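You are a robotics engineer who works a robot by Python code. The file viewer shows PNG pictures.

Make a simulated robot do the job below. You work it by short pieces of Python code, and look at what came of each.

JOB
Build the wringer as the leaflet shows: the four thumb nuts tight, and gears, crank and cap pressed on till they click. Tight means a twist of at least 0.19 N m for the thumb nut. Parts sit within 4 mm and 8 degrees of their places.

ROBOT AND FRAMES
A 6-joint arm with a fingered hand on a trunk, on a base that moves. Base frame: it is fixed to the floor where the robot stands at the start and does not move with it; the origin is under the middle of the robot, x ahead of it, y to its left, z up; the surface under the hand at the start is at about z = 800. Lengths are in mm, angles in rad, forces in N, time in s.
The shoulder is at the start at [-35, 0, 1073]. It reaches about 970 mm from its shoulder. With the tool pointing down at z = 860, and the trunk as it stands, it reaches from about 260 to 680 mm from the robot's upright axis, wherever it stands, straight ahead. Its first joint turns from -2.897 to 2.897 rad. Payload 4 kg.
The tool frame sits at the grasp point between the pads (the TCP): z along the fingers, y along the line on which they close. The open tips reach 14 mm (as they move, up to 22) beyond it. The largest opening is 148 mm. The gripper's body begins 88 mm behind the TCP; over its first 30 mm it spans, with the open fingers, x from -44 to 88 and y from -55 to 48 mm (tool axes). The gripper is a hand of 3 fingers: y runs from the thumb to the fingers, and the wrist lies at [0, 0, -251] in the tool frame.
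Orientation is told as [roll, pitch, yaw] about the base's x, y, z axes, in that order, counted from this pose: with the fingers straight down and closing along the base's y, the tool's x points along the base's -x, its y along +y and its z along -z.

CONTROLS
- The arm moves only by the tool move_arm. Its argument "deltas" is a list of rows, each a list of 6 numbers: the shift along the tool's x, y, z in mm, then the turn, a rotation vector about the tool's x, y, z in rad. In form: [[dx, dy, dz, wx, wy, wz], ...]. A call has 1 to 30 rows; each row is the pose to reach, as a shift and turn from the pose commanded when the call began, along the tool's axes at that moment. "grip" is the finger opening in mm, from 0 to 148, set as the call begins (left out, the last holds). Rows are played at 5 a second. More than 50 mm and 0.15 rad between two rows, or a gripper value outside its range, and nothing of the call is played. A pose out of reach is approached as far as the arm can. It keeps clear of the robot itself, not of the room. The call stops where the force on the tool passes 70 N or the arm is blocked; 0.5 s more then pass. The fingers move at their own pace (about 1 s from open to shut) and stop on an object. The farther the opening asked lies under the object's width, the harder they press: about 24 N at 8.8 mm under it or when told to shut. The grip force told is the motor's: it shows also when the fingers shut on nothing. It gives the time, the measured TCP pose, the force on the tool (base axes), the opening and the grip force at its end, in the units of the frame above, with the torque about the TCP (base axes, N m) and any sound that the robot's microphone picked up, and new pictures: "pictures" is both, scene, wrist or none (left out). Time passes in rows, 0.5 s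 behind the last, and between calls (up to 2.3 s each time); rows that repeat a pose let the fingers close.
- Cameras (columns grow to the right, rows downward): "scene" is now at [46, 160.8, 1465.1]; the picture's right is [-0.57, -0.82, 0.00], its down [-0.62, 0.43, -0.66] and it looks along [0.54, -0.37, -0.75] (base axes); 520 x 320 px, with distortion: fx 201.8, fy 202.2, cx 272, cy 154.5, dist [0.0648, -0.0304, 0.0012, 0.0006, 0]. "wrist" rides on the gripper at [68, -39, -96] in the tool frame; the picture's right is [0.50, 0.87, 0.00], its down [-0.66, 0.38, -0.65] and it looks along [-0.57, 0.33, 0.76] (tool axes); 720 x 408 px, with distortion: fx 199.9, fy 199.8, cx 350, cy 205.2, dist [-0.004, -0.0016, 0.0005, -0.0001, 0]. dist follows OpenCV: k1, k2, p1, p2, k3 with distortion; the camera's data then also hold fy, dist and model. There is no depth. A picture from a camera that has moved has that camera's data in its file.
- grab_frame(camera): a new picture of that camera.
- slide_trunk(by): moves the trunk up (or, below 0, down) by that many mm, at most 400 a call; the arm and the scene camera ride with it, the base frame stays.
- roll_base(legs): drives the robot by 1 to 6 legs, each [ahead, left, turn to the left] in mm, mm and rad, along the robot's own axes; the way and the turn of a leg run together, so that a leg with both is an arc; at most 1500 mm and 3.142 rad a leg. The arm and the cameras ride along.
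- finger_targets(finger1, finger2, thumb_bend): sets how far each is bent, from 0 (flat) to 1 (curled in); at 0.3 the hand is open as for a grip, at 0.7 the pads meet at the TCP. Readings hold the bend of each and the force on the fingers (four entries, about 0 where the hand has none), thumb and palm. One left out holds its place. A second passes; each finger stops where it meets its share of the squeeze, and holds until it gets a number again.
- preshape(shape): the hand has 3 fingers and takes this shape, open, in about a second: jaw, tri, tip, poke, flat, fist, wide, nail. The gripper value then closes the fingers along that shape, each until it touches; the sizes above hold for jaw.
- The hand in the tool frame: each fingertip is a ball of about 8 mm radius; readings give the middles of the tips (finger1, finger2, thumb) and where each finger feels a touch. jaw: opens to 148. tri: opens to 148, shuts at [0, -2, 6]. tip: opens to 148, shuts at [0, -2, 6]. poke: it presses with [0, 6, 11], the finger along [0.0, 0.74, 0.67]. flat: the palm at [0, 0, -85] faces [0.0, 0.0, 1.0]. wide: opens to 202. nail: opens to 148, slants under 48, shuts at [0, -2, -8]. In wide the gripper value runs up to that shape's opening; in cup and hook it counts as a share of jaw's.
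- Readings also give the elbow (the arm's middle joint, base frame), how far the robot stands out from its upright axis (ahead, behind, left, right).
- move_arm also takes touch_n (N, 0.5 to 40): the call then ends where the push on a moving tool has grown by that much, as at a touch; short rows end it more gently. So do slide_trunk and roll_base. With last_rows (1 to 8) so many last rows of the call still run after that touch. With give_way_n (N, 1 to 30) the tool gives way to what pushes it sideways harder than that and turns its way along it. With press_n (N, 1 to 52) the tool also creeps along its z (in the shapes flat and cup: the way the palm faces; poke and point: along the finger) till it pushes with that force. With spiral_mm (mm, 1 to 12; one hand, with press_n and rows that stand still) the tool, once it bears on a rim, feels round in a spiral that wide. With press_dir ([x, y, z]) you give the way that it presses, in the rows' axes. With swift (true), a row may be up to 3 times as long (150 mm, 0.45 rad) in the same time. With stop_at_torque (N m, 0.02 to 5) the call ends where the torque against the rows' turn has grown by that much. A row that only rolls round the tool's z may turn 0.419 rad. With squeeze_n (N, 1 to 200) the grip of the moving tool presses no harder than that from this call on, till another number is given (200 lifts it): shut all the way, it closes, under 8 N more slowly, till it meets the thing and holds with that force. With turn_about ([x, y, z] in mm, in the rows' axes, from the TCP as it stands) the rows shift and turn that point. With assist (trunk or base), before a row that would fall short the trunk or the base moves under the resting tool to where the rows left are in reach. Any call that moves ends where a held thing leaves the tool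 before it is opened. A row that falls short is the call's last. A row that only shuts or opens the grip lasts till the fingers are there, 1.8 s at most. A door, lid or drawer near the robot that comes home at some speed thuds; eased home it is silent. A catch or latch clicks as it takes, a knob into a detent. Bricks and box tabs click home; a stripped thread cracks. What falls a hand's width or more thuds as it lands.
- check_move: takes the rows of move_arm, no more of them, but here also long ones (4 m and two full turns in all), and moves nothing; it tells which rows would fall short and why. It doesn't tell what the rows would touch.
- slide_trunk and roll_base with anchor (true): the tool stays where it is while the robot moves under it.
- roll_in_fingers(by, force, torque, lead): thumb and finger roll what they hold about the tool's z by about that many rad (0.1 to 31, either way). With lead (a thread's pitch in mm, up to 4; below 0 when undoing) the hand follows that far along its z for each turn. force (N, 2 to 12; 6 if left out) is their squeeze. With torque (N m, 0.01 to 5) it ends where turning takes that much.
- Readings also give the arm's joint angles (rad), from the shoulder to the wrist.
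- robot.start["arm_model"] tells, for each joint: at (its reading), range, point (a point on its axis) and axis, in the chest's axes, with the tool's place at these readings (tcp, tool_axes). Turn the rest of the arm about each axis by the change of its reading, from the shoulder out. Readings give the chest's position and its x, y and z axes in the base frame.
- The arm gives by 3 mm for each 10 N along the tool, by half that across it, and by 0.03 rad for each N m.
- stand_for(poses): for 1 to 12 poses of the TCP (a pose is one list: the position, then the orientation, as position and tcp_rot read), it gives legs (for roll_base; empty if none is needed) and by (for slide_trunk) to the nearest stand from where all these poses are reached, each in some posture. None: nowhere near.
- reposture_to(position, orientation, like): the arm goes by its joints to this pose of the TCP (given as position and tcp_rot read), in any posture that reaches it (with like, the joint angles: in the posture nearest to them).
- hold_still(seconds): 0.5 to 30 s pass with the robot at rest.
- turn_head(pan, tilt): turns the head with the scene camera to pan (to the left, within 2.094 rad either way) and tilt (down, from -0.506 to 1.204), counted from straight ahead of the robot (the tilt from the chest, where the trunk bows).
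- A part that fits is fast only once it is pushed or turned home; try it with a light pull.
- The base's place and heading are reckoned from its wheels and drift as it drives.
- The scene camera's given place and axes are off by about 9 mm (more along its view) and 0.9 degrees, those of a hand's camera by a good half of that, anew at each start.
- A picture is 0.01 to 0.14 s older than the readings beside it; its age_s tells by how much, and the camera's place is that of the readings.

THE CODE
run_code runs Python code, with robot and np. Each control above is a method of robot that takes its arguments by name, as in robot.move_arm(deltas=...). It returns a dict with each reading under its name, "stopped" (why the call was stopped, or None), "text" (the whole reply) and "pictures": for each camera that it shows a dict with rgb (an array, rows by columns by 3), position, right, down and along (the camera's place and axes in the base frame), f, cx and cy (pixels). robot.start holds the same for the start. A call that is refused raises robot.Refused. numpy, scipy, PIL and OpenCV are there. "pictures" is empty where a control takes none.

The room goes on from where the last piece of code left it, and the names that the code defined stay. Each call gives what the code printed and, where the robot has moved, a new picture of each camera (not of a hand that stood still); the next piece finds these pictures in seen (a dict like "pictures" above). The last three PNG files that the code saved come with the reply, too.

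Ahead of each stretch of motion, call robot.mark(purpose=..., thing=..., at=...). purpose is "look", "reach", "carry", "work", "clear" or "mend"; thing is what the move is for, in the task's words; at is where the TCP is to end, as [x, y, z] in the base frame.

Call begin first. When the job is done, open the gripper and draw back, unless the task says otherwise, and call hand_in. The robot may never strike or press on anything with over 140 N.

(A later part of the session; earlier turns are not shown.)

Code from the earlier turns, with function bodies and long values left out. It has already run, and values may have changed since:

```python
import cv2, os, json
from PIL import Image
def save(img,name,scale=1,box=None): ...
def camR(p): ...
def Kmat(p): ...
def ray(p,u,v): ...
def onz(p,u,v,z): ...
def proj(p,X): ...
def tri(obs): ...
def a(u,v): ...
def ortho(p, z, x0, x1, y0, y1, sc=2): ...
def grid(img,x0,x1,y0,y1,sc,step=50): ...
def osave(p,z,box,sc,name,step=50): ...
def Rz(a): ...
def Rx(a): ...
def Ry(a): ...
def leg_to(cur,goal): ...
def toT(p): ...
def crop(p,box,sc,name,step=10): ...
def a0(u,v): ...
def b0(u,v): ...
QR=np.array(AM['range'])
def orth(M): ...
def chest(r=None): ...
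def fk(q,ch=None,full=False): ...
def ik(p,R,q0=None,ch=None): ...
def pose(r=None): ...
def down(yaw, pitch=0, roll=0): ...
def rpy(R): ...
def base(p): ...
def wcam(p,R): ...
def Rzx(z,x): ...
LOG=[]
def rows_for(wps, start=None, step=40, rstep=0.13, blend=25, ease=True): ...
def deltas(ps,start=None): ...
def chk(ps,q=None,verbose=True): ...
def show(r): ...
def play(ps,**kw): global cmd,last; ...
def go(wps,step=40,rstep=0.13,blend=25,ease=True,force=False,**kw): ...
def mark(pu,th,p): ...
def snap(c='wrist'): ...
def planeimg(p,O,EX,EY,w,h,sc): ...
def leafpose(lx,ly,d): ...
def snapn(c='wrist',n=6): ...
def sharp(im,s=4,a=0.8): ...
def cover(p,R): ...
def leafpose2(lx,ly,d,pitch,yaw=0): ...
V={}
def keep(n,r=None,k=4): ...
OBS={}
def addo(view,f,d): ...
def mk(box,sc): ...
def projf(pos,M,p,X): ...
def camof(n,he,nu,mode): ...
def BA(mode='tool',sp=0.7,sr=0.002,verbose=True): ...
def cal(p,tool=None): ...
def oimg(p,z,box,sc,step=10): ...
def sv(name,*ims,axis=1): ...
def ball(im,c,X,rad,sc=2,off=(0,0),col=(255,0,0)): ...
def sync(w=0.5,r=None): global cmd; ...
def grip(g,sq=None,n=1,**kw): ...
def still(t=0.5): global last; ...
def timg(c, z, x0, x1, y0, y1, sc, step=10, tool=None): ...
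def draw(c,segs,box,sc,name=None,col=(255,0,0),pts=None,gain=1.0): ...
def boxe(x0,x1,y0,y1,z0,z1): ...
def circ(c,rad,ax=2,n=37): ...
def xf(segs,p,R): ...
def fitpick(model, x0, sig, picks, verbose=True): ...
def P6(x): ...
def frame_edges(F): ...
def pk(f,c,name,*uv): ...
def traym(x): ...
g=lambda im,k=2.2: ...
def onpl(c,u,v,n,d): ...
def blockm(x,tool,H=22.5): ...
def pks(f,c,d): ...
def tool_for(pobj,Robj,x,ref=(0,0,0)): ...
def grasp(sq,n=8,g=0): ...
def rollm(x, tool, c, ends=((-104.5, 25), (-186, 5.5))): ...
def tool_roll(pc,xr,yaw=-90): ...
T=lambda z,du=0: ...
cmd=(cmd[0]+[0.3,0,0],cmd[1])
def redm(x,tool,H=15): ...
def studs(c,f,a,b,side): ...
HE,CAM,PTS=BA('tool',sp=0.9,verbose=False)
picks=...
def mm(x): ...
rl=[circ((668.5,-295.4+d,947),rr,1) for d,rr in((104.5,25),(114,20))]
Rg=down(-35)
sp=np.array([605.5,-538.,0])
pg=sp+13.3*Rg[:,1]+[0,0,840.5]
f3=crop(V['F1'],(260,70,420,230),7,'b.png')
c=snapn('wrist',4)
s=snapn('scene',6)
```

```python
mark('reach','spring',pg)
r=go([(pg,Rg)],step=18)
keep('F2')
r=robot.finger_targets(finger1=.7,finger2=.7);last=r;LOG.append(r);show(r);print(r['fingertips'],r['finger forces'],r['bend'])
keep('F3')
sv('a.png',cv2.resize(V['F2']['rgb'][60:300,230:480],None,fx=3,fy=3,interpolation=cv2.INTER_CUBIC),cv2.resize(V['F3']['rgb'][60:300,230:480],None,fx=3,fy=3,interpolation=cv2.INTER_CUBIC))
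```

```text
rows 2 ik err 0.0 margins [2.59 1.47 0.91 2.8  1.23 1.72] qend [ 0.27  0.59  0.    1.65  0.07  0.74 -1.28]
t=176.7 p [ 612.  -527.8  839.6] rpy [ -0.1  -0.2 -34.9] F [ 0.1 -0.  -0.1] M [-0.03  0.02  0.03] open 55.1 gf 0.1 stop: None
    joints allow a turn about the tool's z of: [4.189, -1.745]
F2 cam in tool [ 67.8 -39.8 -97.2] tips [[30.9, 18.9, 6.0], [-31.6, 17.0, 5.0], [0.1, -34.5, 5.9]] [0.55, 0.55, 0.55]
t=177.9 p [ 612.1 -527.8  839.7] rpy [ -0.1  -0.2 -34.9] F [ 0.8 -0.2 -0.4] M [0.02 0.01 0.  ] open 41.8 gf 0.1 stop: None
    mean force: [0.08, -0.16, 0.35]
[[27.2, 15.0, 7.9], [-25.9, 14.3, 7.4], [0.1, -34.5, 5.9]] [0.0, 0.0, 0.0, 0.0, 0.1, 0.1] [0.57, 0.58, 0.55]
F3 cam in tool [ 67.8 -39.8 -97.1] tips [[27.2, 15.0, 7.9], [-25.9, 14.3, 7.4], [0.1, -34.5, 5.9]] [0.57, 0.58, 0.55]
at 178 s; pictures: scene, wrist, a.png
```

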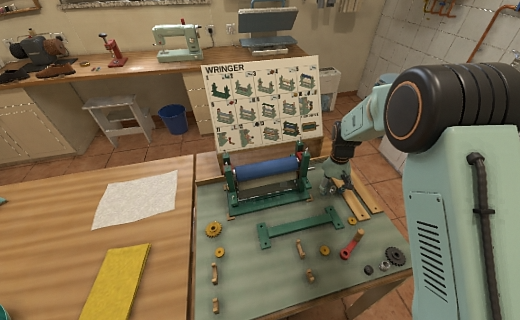

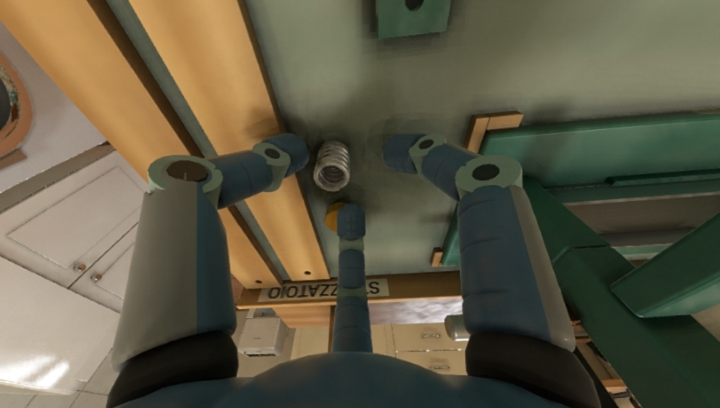

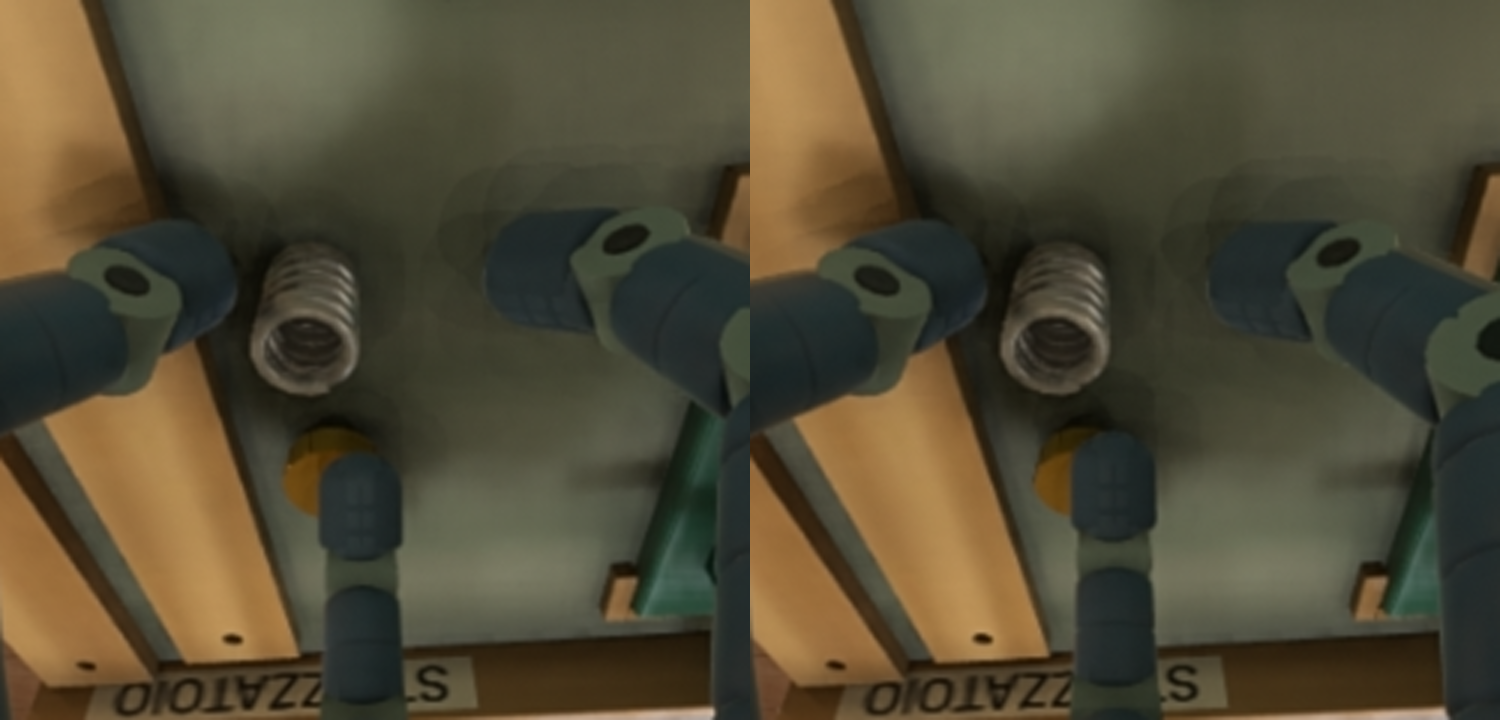

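```python
r=still(1.5)
```

```text
t=179.4 p [ 612.1 -527.8  839.7] rpy [ -0.1  -0.2 -34.9] F [-0.4  1.   1.3] M [-0.01  0.    0.01] open 35.6 gf 0.1 stop: None
    mean force: [-0.02, 0.18, -0.15]
   tips [[19.9, 12.1, 8.1], [-18.3, 10.1, 6.8], [0.1, -34.5, 5.9]] ff [0.0, 0.0, 0.0, 0.0, 0.1, 0.0] [0.61, 0.62, 0.55]
at 179 s; pictures: scene, wrist
```

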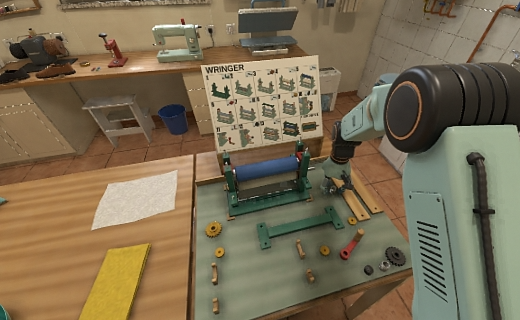

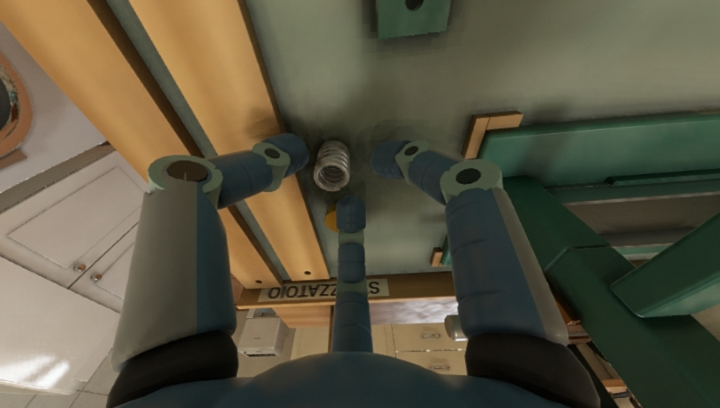

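```python
r=still(2.2)
keep('F4')
r=robot.finger_targets(thumb_bend=.7);last=r;LOG.append(r);show(r);print(r['fingertips'],r['finger forces'],r['bend'])
r=still(1.0)
keep('F5')
sv('a.png',cv2.resize(V['F4']['rgb'][100:260,260:440],None,fx=4,fy=4,interpolation=cv2.INTER_CUBIC),cv2.resize(V['F5']['rgb'][100:260,260:440],None,fx=4,fy=4,interpolation=cv2.INTER_CUBIC))
```

```text
t=181.6 p [ 612.2 -527.9  839.7] rpy [ -0.1  -0.2 -34.9] F [ 0.1 -0.4 -0.2] M [-0.04  0.    0.01] open 25.0 gf 0.0 stop: None
    mean force: [0.1, -0.06, 0.0]
   tips [[8.1, 3.9, 6.0], [-7.8, 4.3, 5.9], [0.1, -34.5, 5.9]] ff [0.1, 0.0, 0.2, 0.1, 0.0, 0.0] [0.69, 0.69, 0.55]
F4 cam in tool [ 67.8 -39.8 -97.2] tips [[8.1, 3.9, 6.0], [-7.8, 4.3, 5.9], [0.1, -34.5, 5.9]] [0.69, 0.69, 0.55]
t=182.8 p [ 612.1 -527.8  839.7] rpy [ -0.1  -0.2 -34.9] F [-0.4  0.3  1. ] M [0.01 0.01 0.01] open 19.4 gf 0.3 stop: None
    mean force: [0.33, 0.05, 0.19]
    touch: [-, -, [-0.7, -21.9, 8.4]]
[[8.1, 3.9, 6.0], [-7.8, 4.3, 5.9], [0.0, -28.8, 8.7]] [0.0, 0.0, 0.0, 0.0, 0.4, 0.1] [0.69, 0.69, 0.62]
t=183.8 p [ 612.1 -527.8  839.7] rpy [ -0.1  -0.2 -34.9] F [-0.8 -0.1 -1. ] M [ 0.01 -0.   -0.05] open 15.9 gf 2.2 stop: None
    mean force: [0.05, -0.19, 0.4]
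    touch: [-, [-4.1, -1.1, 5.4], [-1.3, -22.0, 10.1]]
   tips [[7.2, 4.4, 6.1], [-7.3, 4.3, 6.0], [-0.4, -26.1, 10.6]] ff [0.0, 2.3, 0.1, 0.0, 1.9, 0.1] [0.7, 0.7, 0.65]
F5 cam in tool [ 67.7 -39.8 -97.2] tips [[7.2, 4.4, 6.1], [-7.3, 4.3, 6.0], [-0.4, -26.1, 10.6]] [0.7, 0.7, 0.65]
at 184 s; pictures: scene, wrist, a.png
```

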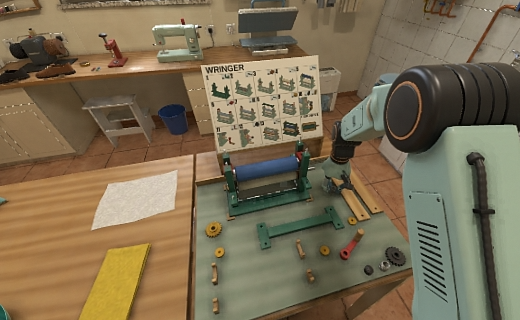

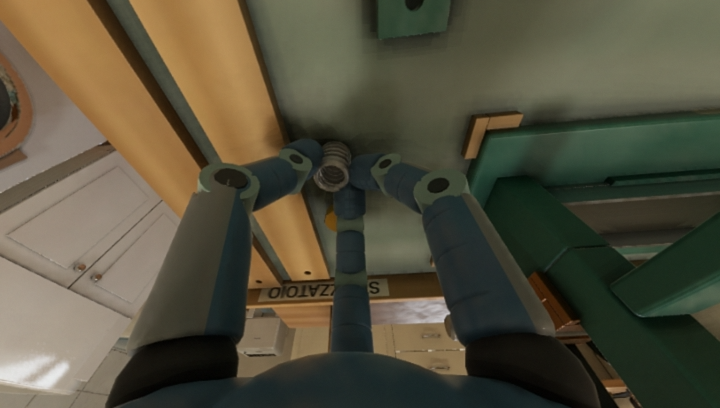

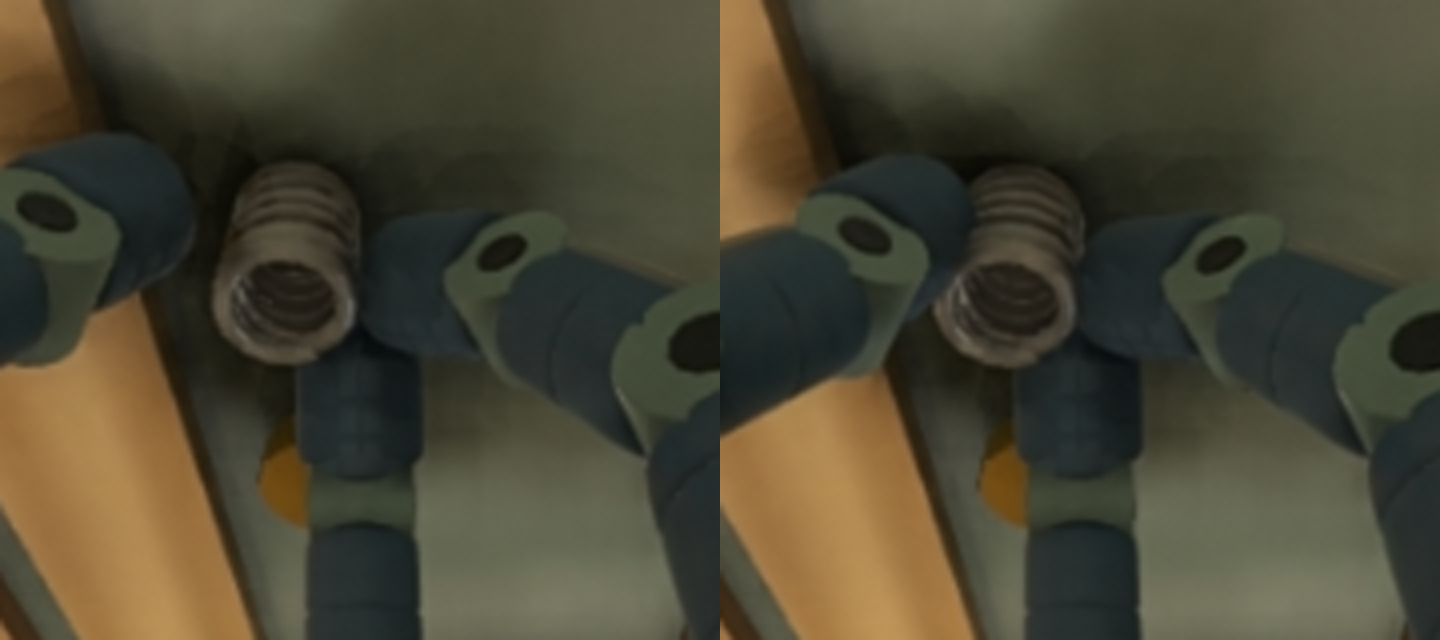

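```python
r=still(0.7)
mark('carry','spring',[667,-408,1010])
r=go([(pg+[0,0,30],Rg)],step=15)
print(r['fingertips'],r['finger forces'],r['bend'])
keep('F6')
sv('a.png',cv2.resize(V['F5']['rgb'][100:260,260:440],None,fx=4,fy=4,interpolation=cv2.INTER_CUBIC),cv2.resize(V['F6']['rgb'][100:260,260:440],None,fx=4,fy=4,interpolation=cv2.INTER_CUBIC))
```

```text
t=184.5 p [ 612.1 -527.8  839.7] rpy [ -0.1  -0.2 -34.9] F [ 0.7 -0.3  0.2] M [0. 0. 0.] open 15.9 gf 2.0 stop: None
    mean force: [0.04, -0.32, 0.37]
    touch: [-, [-4.7, -1.1, 6.2], [-1.3, -21.8, 10.0]]
   tips [[7.2, 4.4, 6.1], [-7.1, 2.8, 5.9], [-0.4, -26.1, 10.6]] ff [0.0, 2.4, 0.0, 0.0, 2.1, 0.0] [0.7, 0.7, 0.65]
rows 2 ik err 0.0 margins [2.59 1.5  0.92 2.8  1.21 1.72] qend [ 0.27  0.53  0.    1.64  0.06  0.8  -1.28]
t=185.2 p [ 612.1 -527.5  871.8] rpy [ -0.1  -0.3 -34.9] F [ 0.  -0.3  1. ] M [ 0.01 -0.02  0.01] open 15.9 gf 1.8 stop: None
    touch: [-, [-3.7, -1.1, 5.4], [-0.9, -21.4, 10.6]]
    joints allow a turn about the tool's z of: [4.189, -1.745]
[[7.2, 4.4, 6.1], [-7.1, 2.8, 5.9], [-0.4, -26.1, 10.6]] [0.1, 2.4, 0.0, 0.1, 2.0, 0.1] [0.7, 0.7, 0.65]
F6 cam in tool [ 67.1 -39.4 -94.4] tips [[7.2, 4.4, 6.1], [-7.1, 2.8, 5.9], [-0.4, -26.1, 10.6]] [0.7, 0.7, 0.65]
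at 185 s; pictures: scene, wrist, a.png
```

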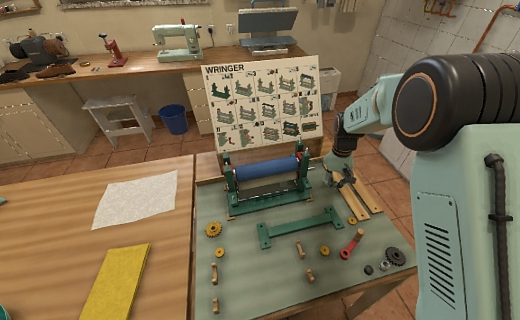

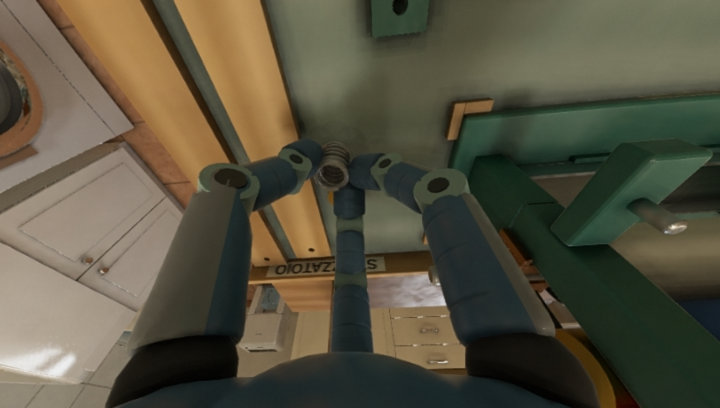

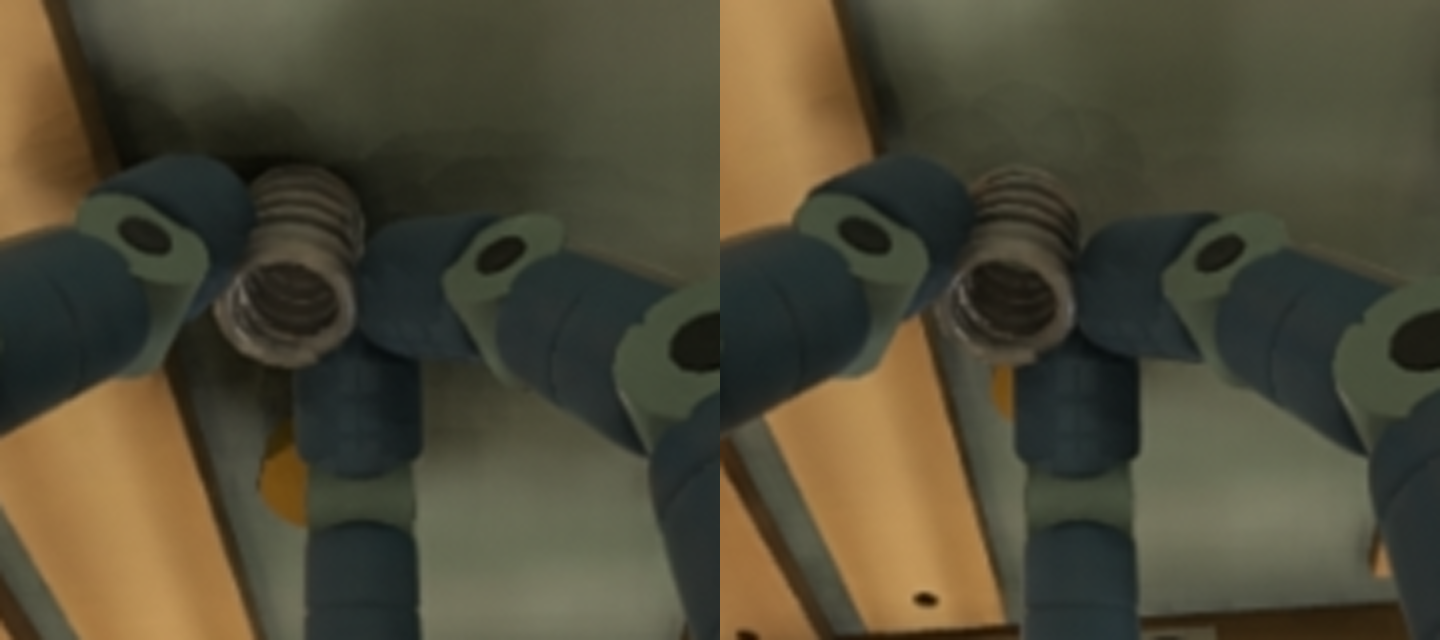

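```python
R1=down(0)
r=go([(np.array([615,-520,1000.]),down(-22)),(np.array([662,-460,1072.]),down(-5)),(np.array([667,-409,1072.]),R1),(np.array([667,-409,1046.]),R1)],step=40,blend=30)
r=still(0.5)
c=cal(keep('F7'))
f=crop(c,(270,70,430,230),6,'a.png')
```

```text
rows 9 ik err 0.0 margins [2.59 1.56 0.93 2.8  0.68 1.37] qend [ 0.04  0.41  0.    1.29  0.01  1.27 -1.62]
t=187.5 p [ 666.  -411.2 1046. ] rpy [-0.1 -0.1 -0.4] F [-0.8 -0.7 -0.1] M [-0.01 -0.01 -0.01] open 15.9 gf 1.8 stop: None
    touch: [-, [-4.4, -1.1, 6.4], [-0.5, -21.7, 9.6]]
    joints allow a turn about the tool's z of: [4.538, -1.396]
t=188.0 p [ 666.3 -411.1 1046.1] rpy [-0.1 -0.2 -0.4] F [-0.1 -0.3 -0.3] M [ 0.    0.01 -0.01] open 15.9 gf 2.4 stop: None
    mean force: [0.11, -0.28, -0.45]
    touch: [-, [-4.1, -0.7, 6.2], [-0.9, -22.4, 10.2]]
   tips [[7.2, 4.4, 6.1], [-7.1, 2.8, 5.9], [-0.4, -26.1, 10.6]] ff [0.1, 2.3, 0.0, 0.0, 2.1, 0.1] [0.7, 0.7, 0.65]
F7 cam in tool [ 68.2 -38.6 -95.6] tips [[7.2, 4.4, 6.1], [-7.1, 2.8, 5.9], [-0.4, -26.1, 10.6]] [0.7, 0.7, 0.65]
at 188 s; pictures: scene, wrist, a.png
```

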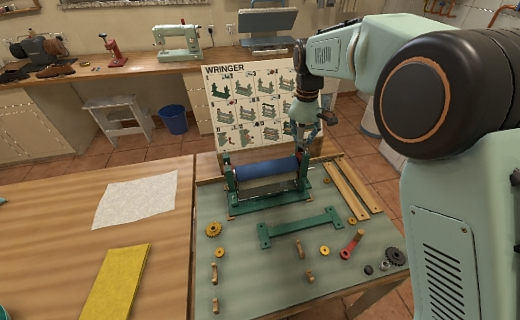

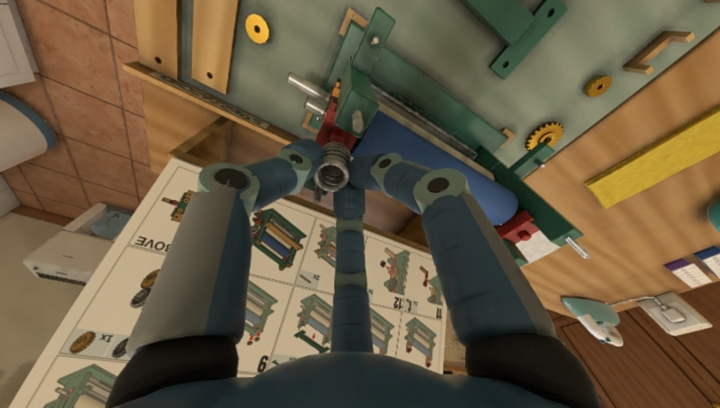

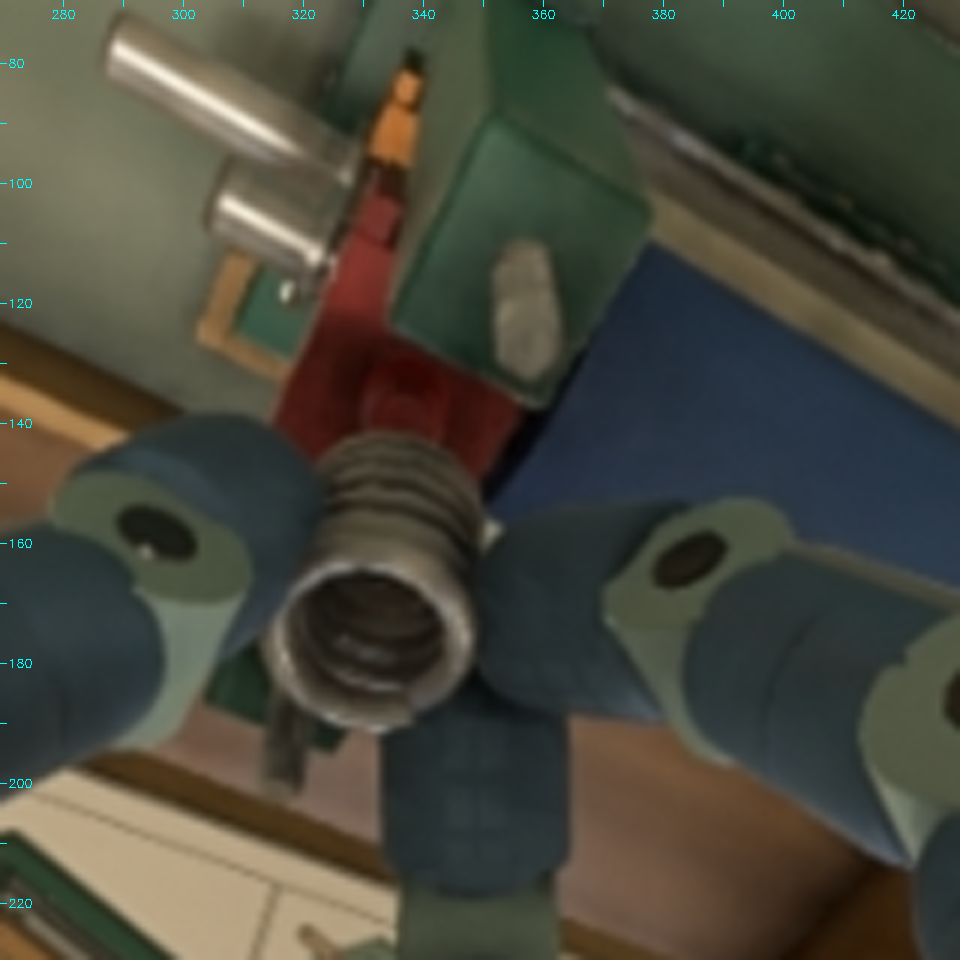

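```python
tp,tR=c['tool']
S=onz(c,*f(370,644)[1:],tp[2]-0.2);print('spring top',S.round(1),'in tool',(tR.T@(S-tp)).round(1))
print('stud',onz(c,*f(527,345)[1:],1033.6).round(1),onz(c,*f(283,780)[1:],1033.6).round(1))
print('peg top',onz(c,*f(402,420)[1:],990).round(1), 'base',onz(c,*f(405,392)[1:],982).round(1))
for uv in [(495,117),(652,213),(540,408),(390,328)]: print(onz(c,*f(*uv)[1:],1011.5).round(1))
segs=[circ(S,10),circ(S,7.3),circ(S-[0,0,27.5],10),circ((667,-421,990),5.2),circ((667,-421,982),5.2)]
im1=draw(c,segs,(300,110,380,200),10,None,col=(0,255,0),gain=1.6);im2=draw(c,[],(300,110,380,200),10,None,gain=2.2)
sv('a.png',im1,im2)
```

```text
spring top [ 666.  -423.  1045.9] in tool [  0.2 -11.9   0.2]
stud [ 638.4 -421.6 1033.6] [ 695.8 -421.  1033.6]
peg top [ 667.8 -421.6  990. ] base [ 667.3 -421.8  982. ]
[ 627.8 -430.5 1011.5]
[ 627.6 -412.5 1011.5]
[ 650.4 -412.1 1011.5]
[ 650.5 -430.5 1011.5]
at 188 s; pictures: a.png
```

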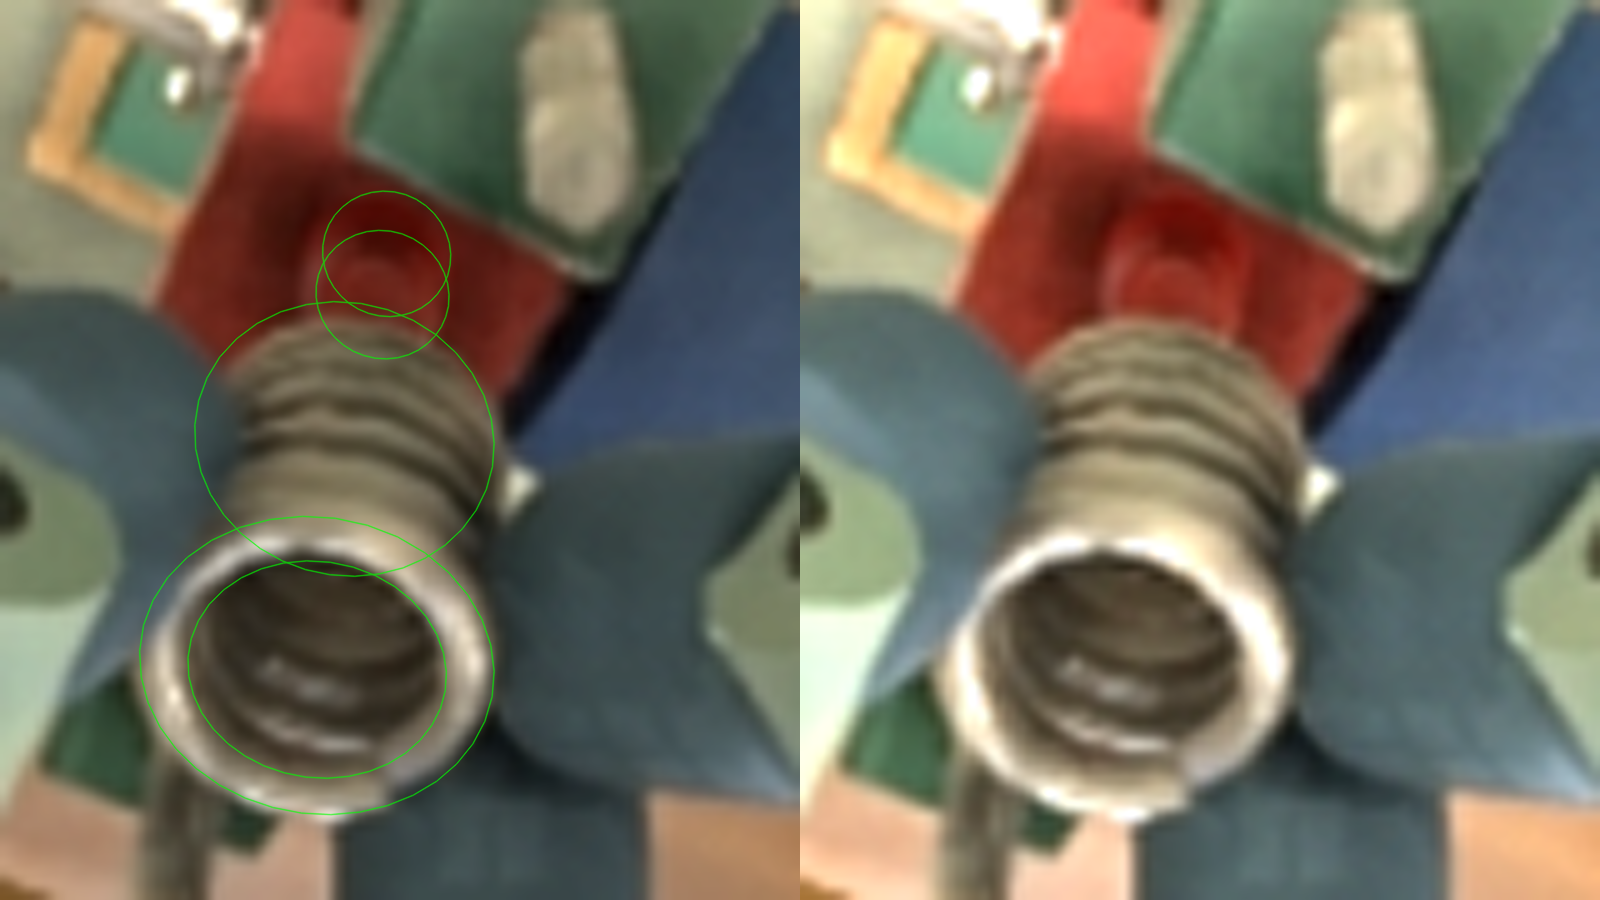

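```python
p0=cmd[0]+[1.1,1.1,0]
mark('carry','spring',[p0[0],p0[1],1009])
r=go([(np.r_[p0[:2],1022.],R1)],step=12)
c=cal(keep('F8'))
tp,tR=c['tool'];S=tp+tR@np.array([0.2,-11.9,0.2])
segs=[circ(S,10),circ(S,7.3),circ(S-[0,0,27.5],10),circ((667.5,-421.3,990),5.2),circ((667.5,-421.3,982),5.2)]
im1=draw(c,segs,(290,100,390,210),8,None,col=(0,255,0),gain=1.6);im2=draw(c,[],(290,100,390,210),8,None,gain=2.2)
sv('a.png',im1,im2)
```

```text
rows 4 ik err 0.0 margins [2.82 1.63 1.24 2.85 0.75 1.38] qend [ 0.04  0.43  0.    1.33  0.01  1.21 -1.62]
t=189.1 p [ 667.5 -409.3 1022. ] rpy [-0.1 -0.1 -0.4] F [ 0.7 -0.2 -0.4] M [ 0.03 -0.01  0.01] open 15.9 gf 2.2 stop: None
    touch: [-, [-3.5, -0.4, 6.0], [-0.8, -21.9, 10.3]]
    joints allow a turn about the tool's z of: [4.538, -1.396]
F8 cam in tool [ 68.9 -39.9 -96.7] tips [[7.2, 4.4, 6.1], [-7.1, 2.8, 5.9], [-0.4, -26.1, 10.6]] [0.7, 0.7, 0.65]
at 189 s; pictures: scene, wrist, a.png
```

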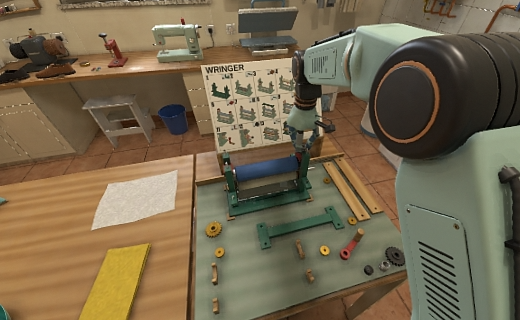

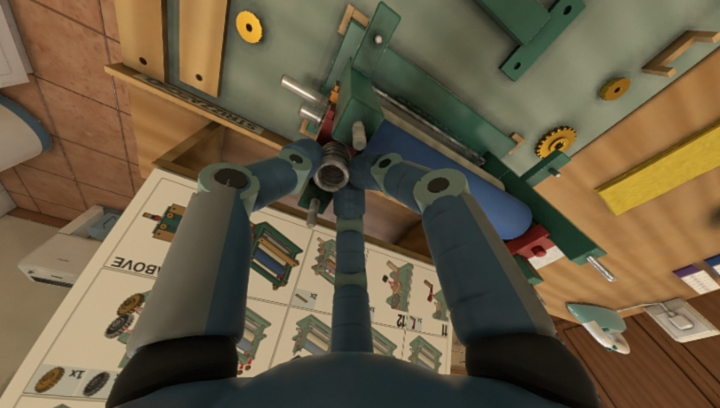

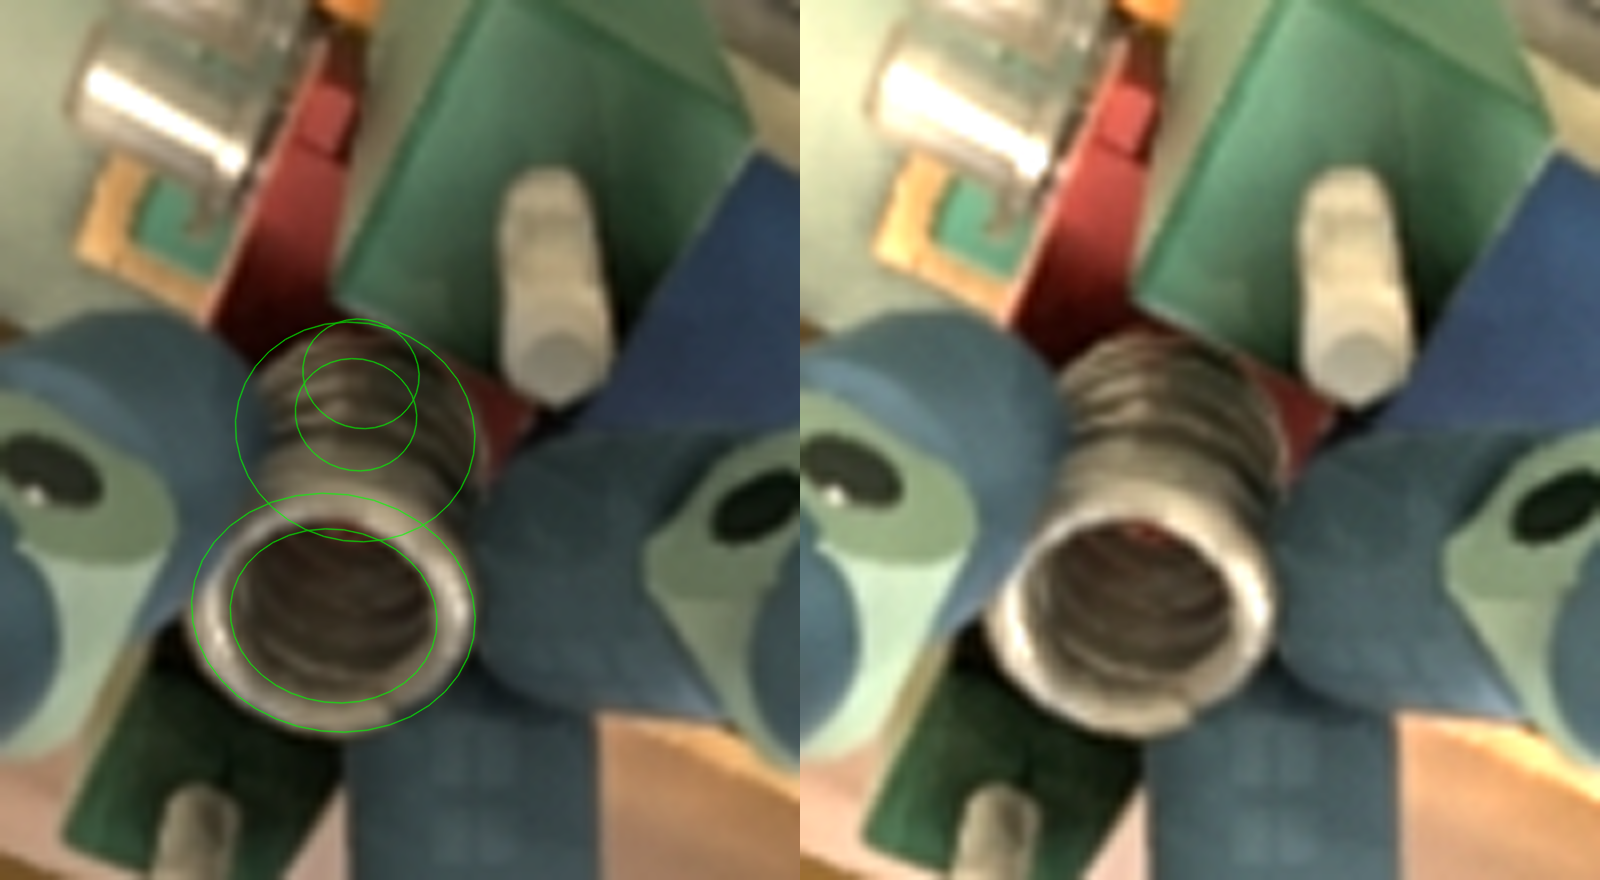

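```python
r=go([(np.r_[p0[:2],1006.5],R1)],step=3,ease=False,touch_n=1.8)
print(r['fingertips'],r['finger forces'],r['bend'])
c=cal(keep('F9'))
tp,tR=c['tool'];S=tp+tR@np.array([0.2,-11.9,0.2])
segs=[circ(S,10),circ(S,7.3),circ(S-[0,0,27.5],10),circ((667.5,-421.3,990),5.2),circ((667.5,-421.3,982),5.2)]
im1=draw(c,segs,(290,100,390,210),8,None,col=(0,255,0),gain=1.6);im2=draw(c,[],(290,100,390,210),8,None,gain=2.2)
sv('a.png',im1,im2)
```

```text
rows 6 ik err 0.0 margins [2.82 1.61 1.21 2.85 0.8  1.38] qend [ 0.04  0.45  0.    1.36  0.01  1.17 -1.62]
t=190.9 p [ 667.8 -408.9 1011.4] rpy [-0.1 -0.2 -0.4] F [0.9 0.1 0. ] M [-0.02  0.01 -0.01] open 16.0 gf 2.8 stop: stopped in row 6: the force on the tool changed by as much as was asked; the commanded pose now lies on the row's line, as far along as the tool got
    touch: [-, [-3.5, -0.6, 6.3], [-0.8, -21.3, 10.1]]
    joints allow a turn about the tool's z of: [4.538, -1.396]
    stopped in row 6: the force on the tool changed by as much as was asked; the commanded pose now lies on the row's line, as far along as the tool got
[[7.2, 4.4, 6.1], [-7.1, 2.8, 5.9], [-0.4, -26.1, 10.6]] [0.0, 2.7, 0.0, 0.1, 2.4, 0.0] [0.7, 0.7, 0.65]
F9 cam in tool [ 69.1 -39.4 -96.1] tips [[7.2, 4.4, 6.1], [-7.1, 2.8, 5.9], [-0.4, -26.1, 10.6]] [0.7, 0.7, 0.65]
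at 191 s; pictures: scene, wrist, a.png
```

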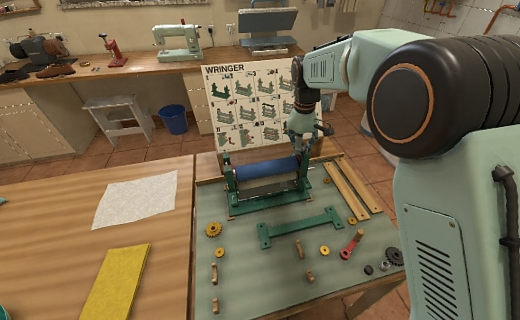

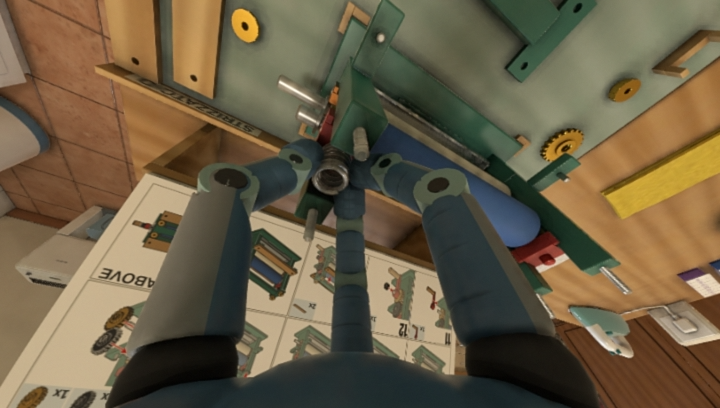

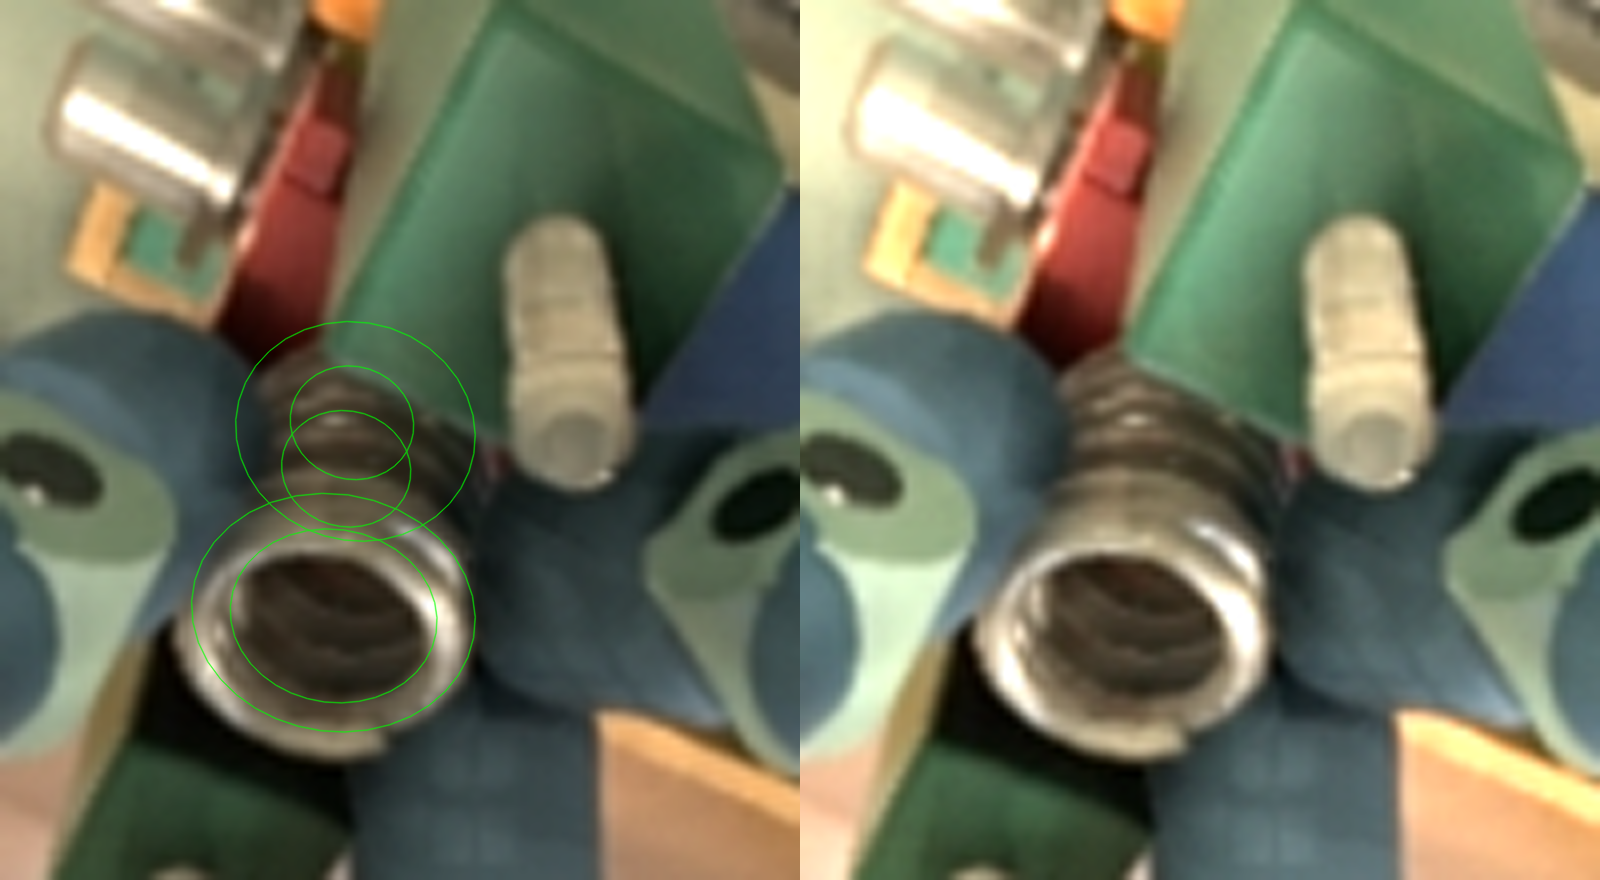

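```python
box=(305,135,360,200)
ims=[]
for n in ['F8','F9']:
    im=V[n]['rgb'][box[1]:box[3],box[0]:box[2]].astype(float)/255
    im=(255*np.clip(im*1.5,0,1)**0.7).astype(np.uint8)
    ims.append(cv2.resize(im,None,fx=14,fy=14,interpolation=cv2.INTER_CUBIC))
sv('a.png',*ims)
s=snapn('scene',8);f=crop(s,(280,130,330,190),14,'b.png')
```

```text
at 191 s; pictures: a.png, b.png
```

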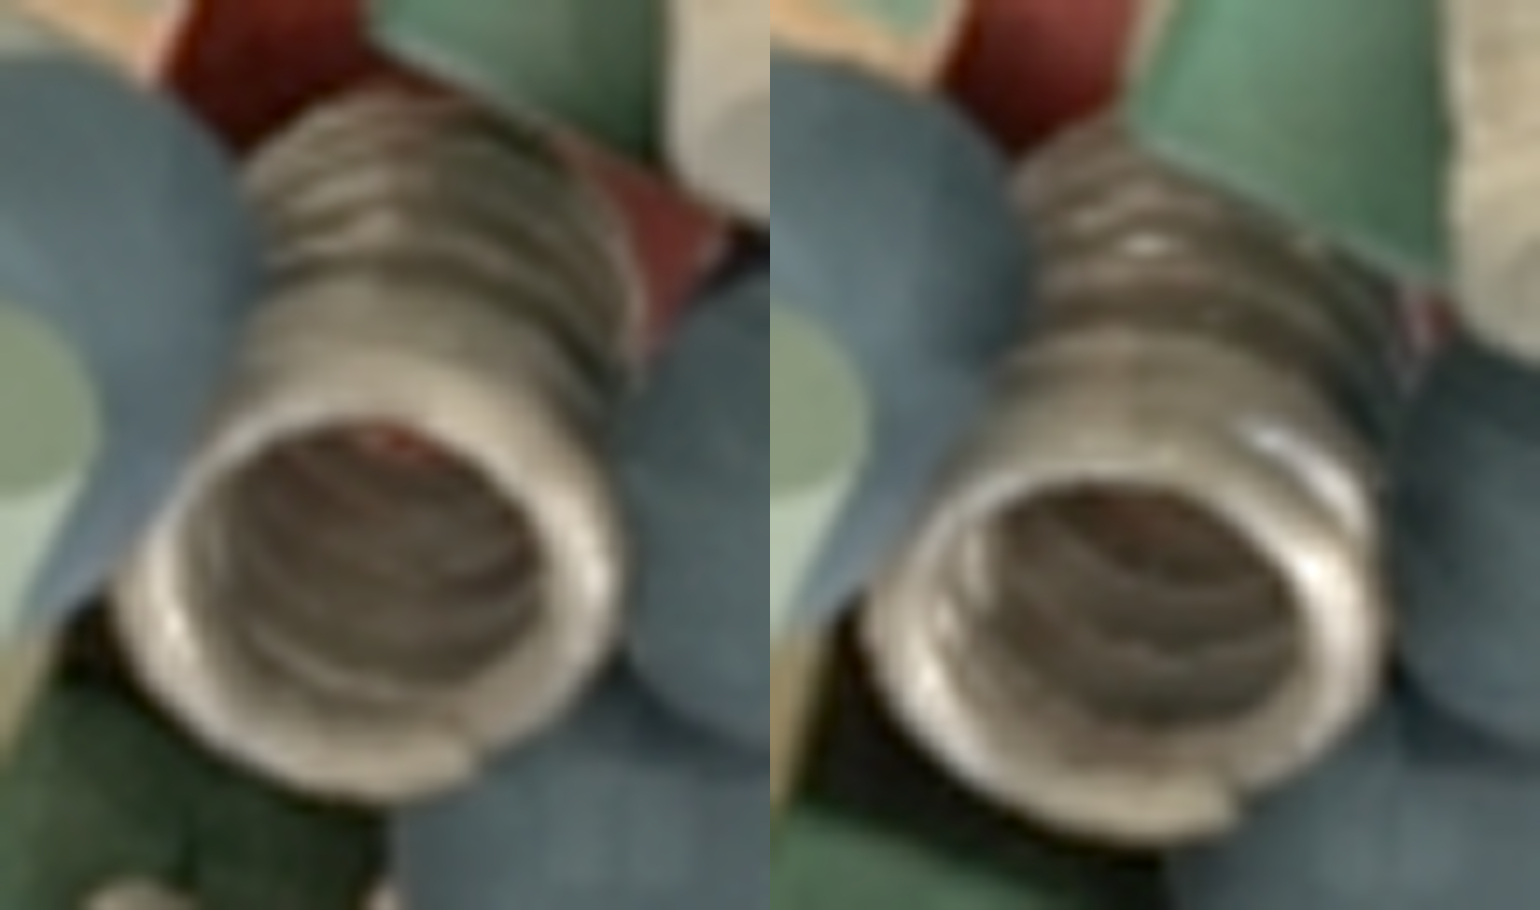

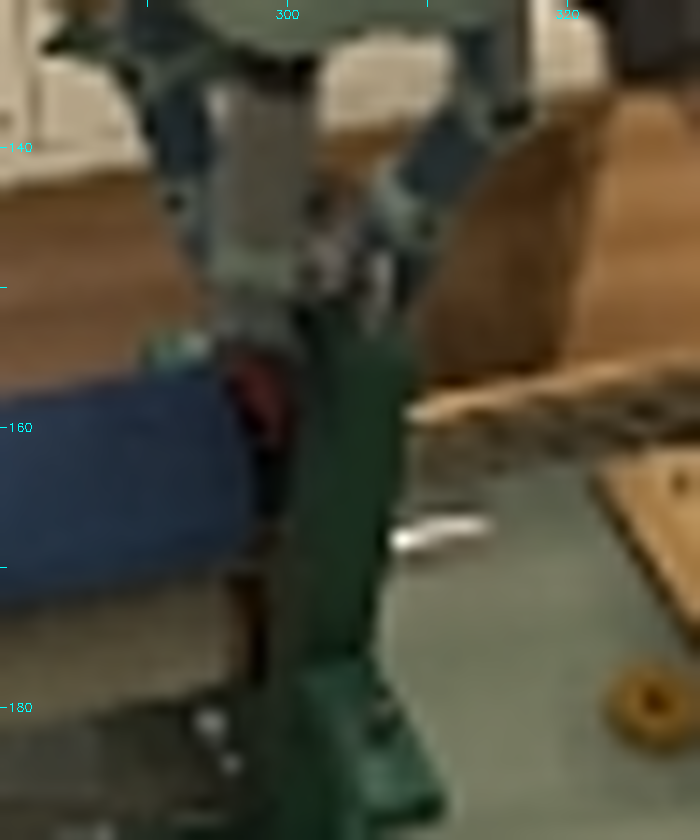

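```python
r=go([(cmd[0]+[0,0,-2.2],cmd[1])],step=3,ease=False)
mark('clear','spring',[668,-404,1060])
r=robot.finger_targets(thumb_bend=.52);last=r;LOG.append(r);show(r);print(r['fingertips'],r['finger forces'],r['bend'])
c=cal(keep('F10'))
f=crop(c,(280,100,400,220),7,'a.png')
R2=down(-60);s2=np.array([332.9,-552.9,838.]);ph=s2+R2[:,1]*17+[0,0,45]
ps=rows_for([(cmd[0]+[0,4,6],R1),(cmd[0]+[0,4,60],R1),(np.array([560,-450,1060.]),down(-20)),(np.array([365,-540,950.]),down(-55)),(ph,R2)],None,40,.13,30)
chk(ps);print(ik(ph-[0,0,45],R2))
print(robot.check_move(deltas=deltas(ps+[(ph-[0,0,45],R2)]))['text'])
```

```text
rows 1 ik err 0.0 margins [2.82 1.62 1.21 2.86 0.84 1.39] qend [ 0.04  0.44  0.    1.36  0.01  1.17 -1.61]
t=191.3 p [ 669.  -408.8 1009.4] rpy [-0.1 -0.2 -0.4] F [-0.4  0.1  0. ] M [-0.01  0.02 -0.02] open 15.6 gf 2.4 stop: None
    touch: [-, [-3.9, -1.4, 6.2], [-0.8, -22.5, 9.7]]
    joints allow a turn about the tool's z of: [4.538, -1.396]
t=192.6 p [ 669.  -408.8 1009.1] rpy [-0.1 -0.2 -0.4] F [-1.  -0.8  0.5] M [ 0.01  0.01 -0.01] open 21.8 gf 0.0 stop: None
    mean force: [-0.15, -0.03, 0.28]
[[7.2, 4.4, 6.1], [-6.8, 4.4, 5.6], [0.4, -32.6, 7.3]] [0.1, 0.0, 0.0, 0.0, 0.0, 0.0] [0.7, 0.7, 0.58]
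F10 cam in tool [ 68.9 -39.4 -96. ] tips [[7.2, 4.4, 6.1], [-6.8, 4.4, 5.6], [0.4, -32.6, 7.3]] [0.7, 0.7, 0.58]
rows 14 ik err 0.0 margins [2.28 1.4  0.1  2.65 0.71 1.39] qend [ 0.58  0.08  0.    2.47  0.21  0.46 -1.29]
(array([ 0.564,  0.221,  0.   ,  2.483,  0.303,  0.307, -1.376]), np.float64(3.703369971867832e-13))
every row is in reach
fingertips at the last pose, as now bent (base frame): [[490.0, -412.0, 833.0], [500.0, -422.0, 833.0], [470.0, -444.0, 832.0]]
at 193 s; pictures: scene, wrist, a.png
```

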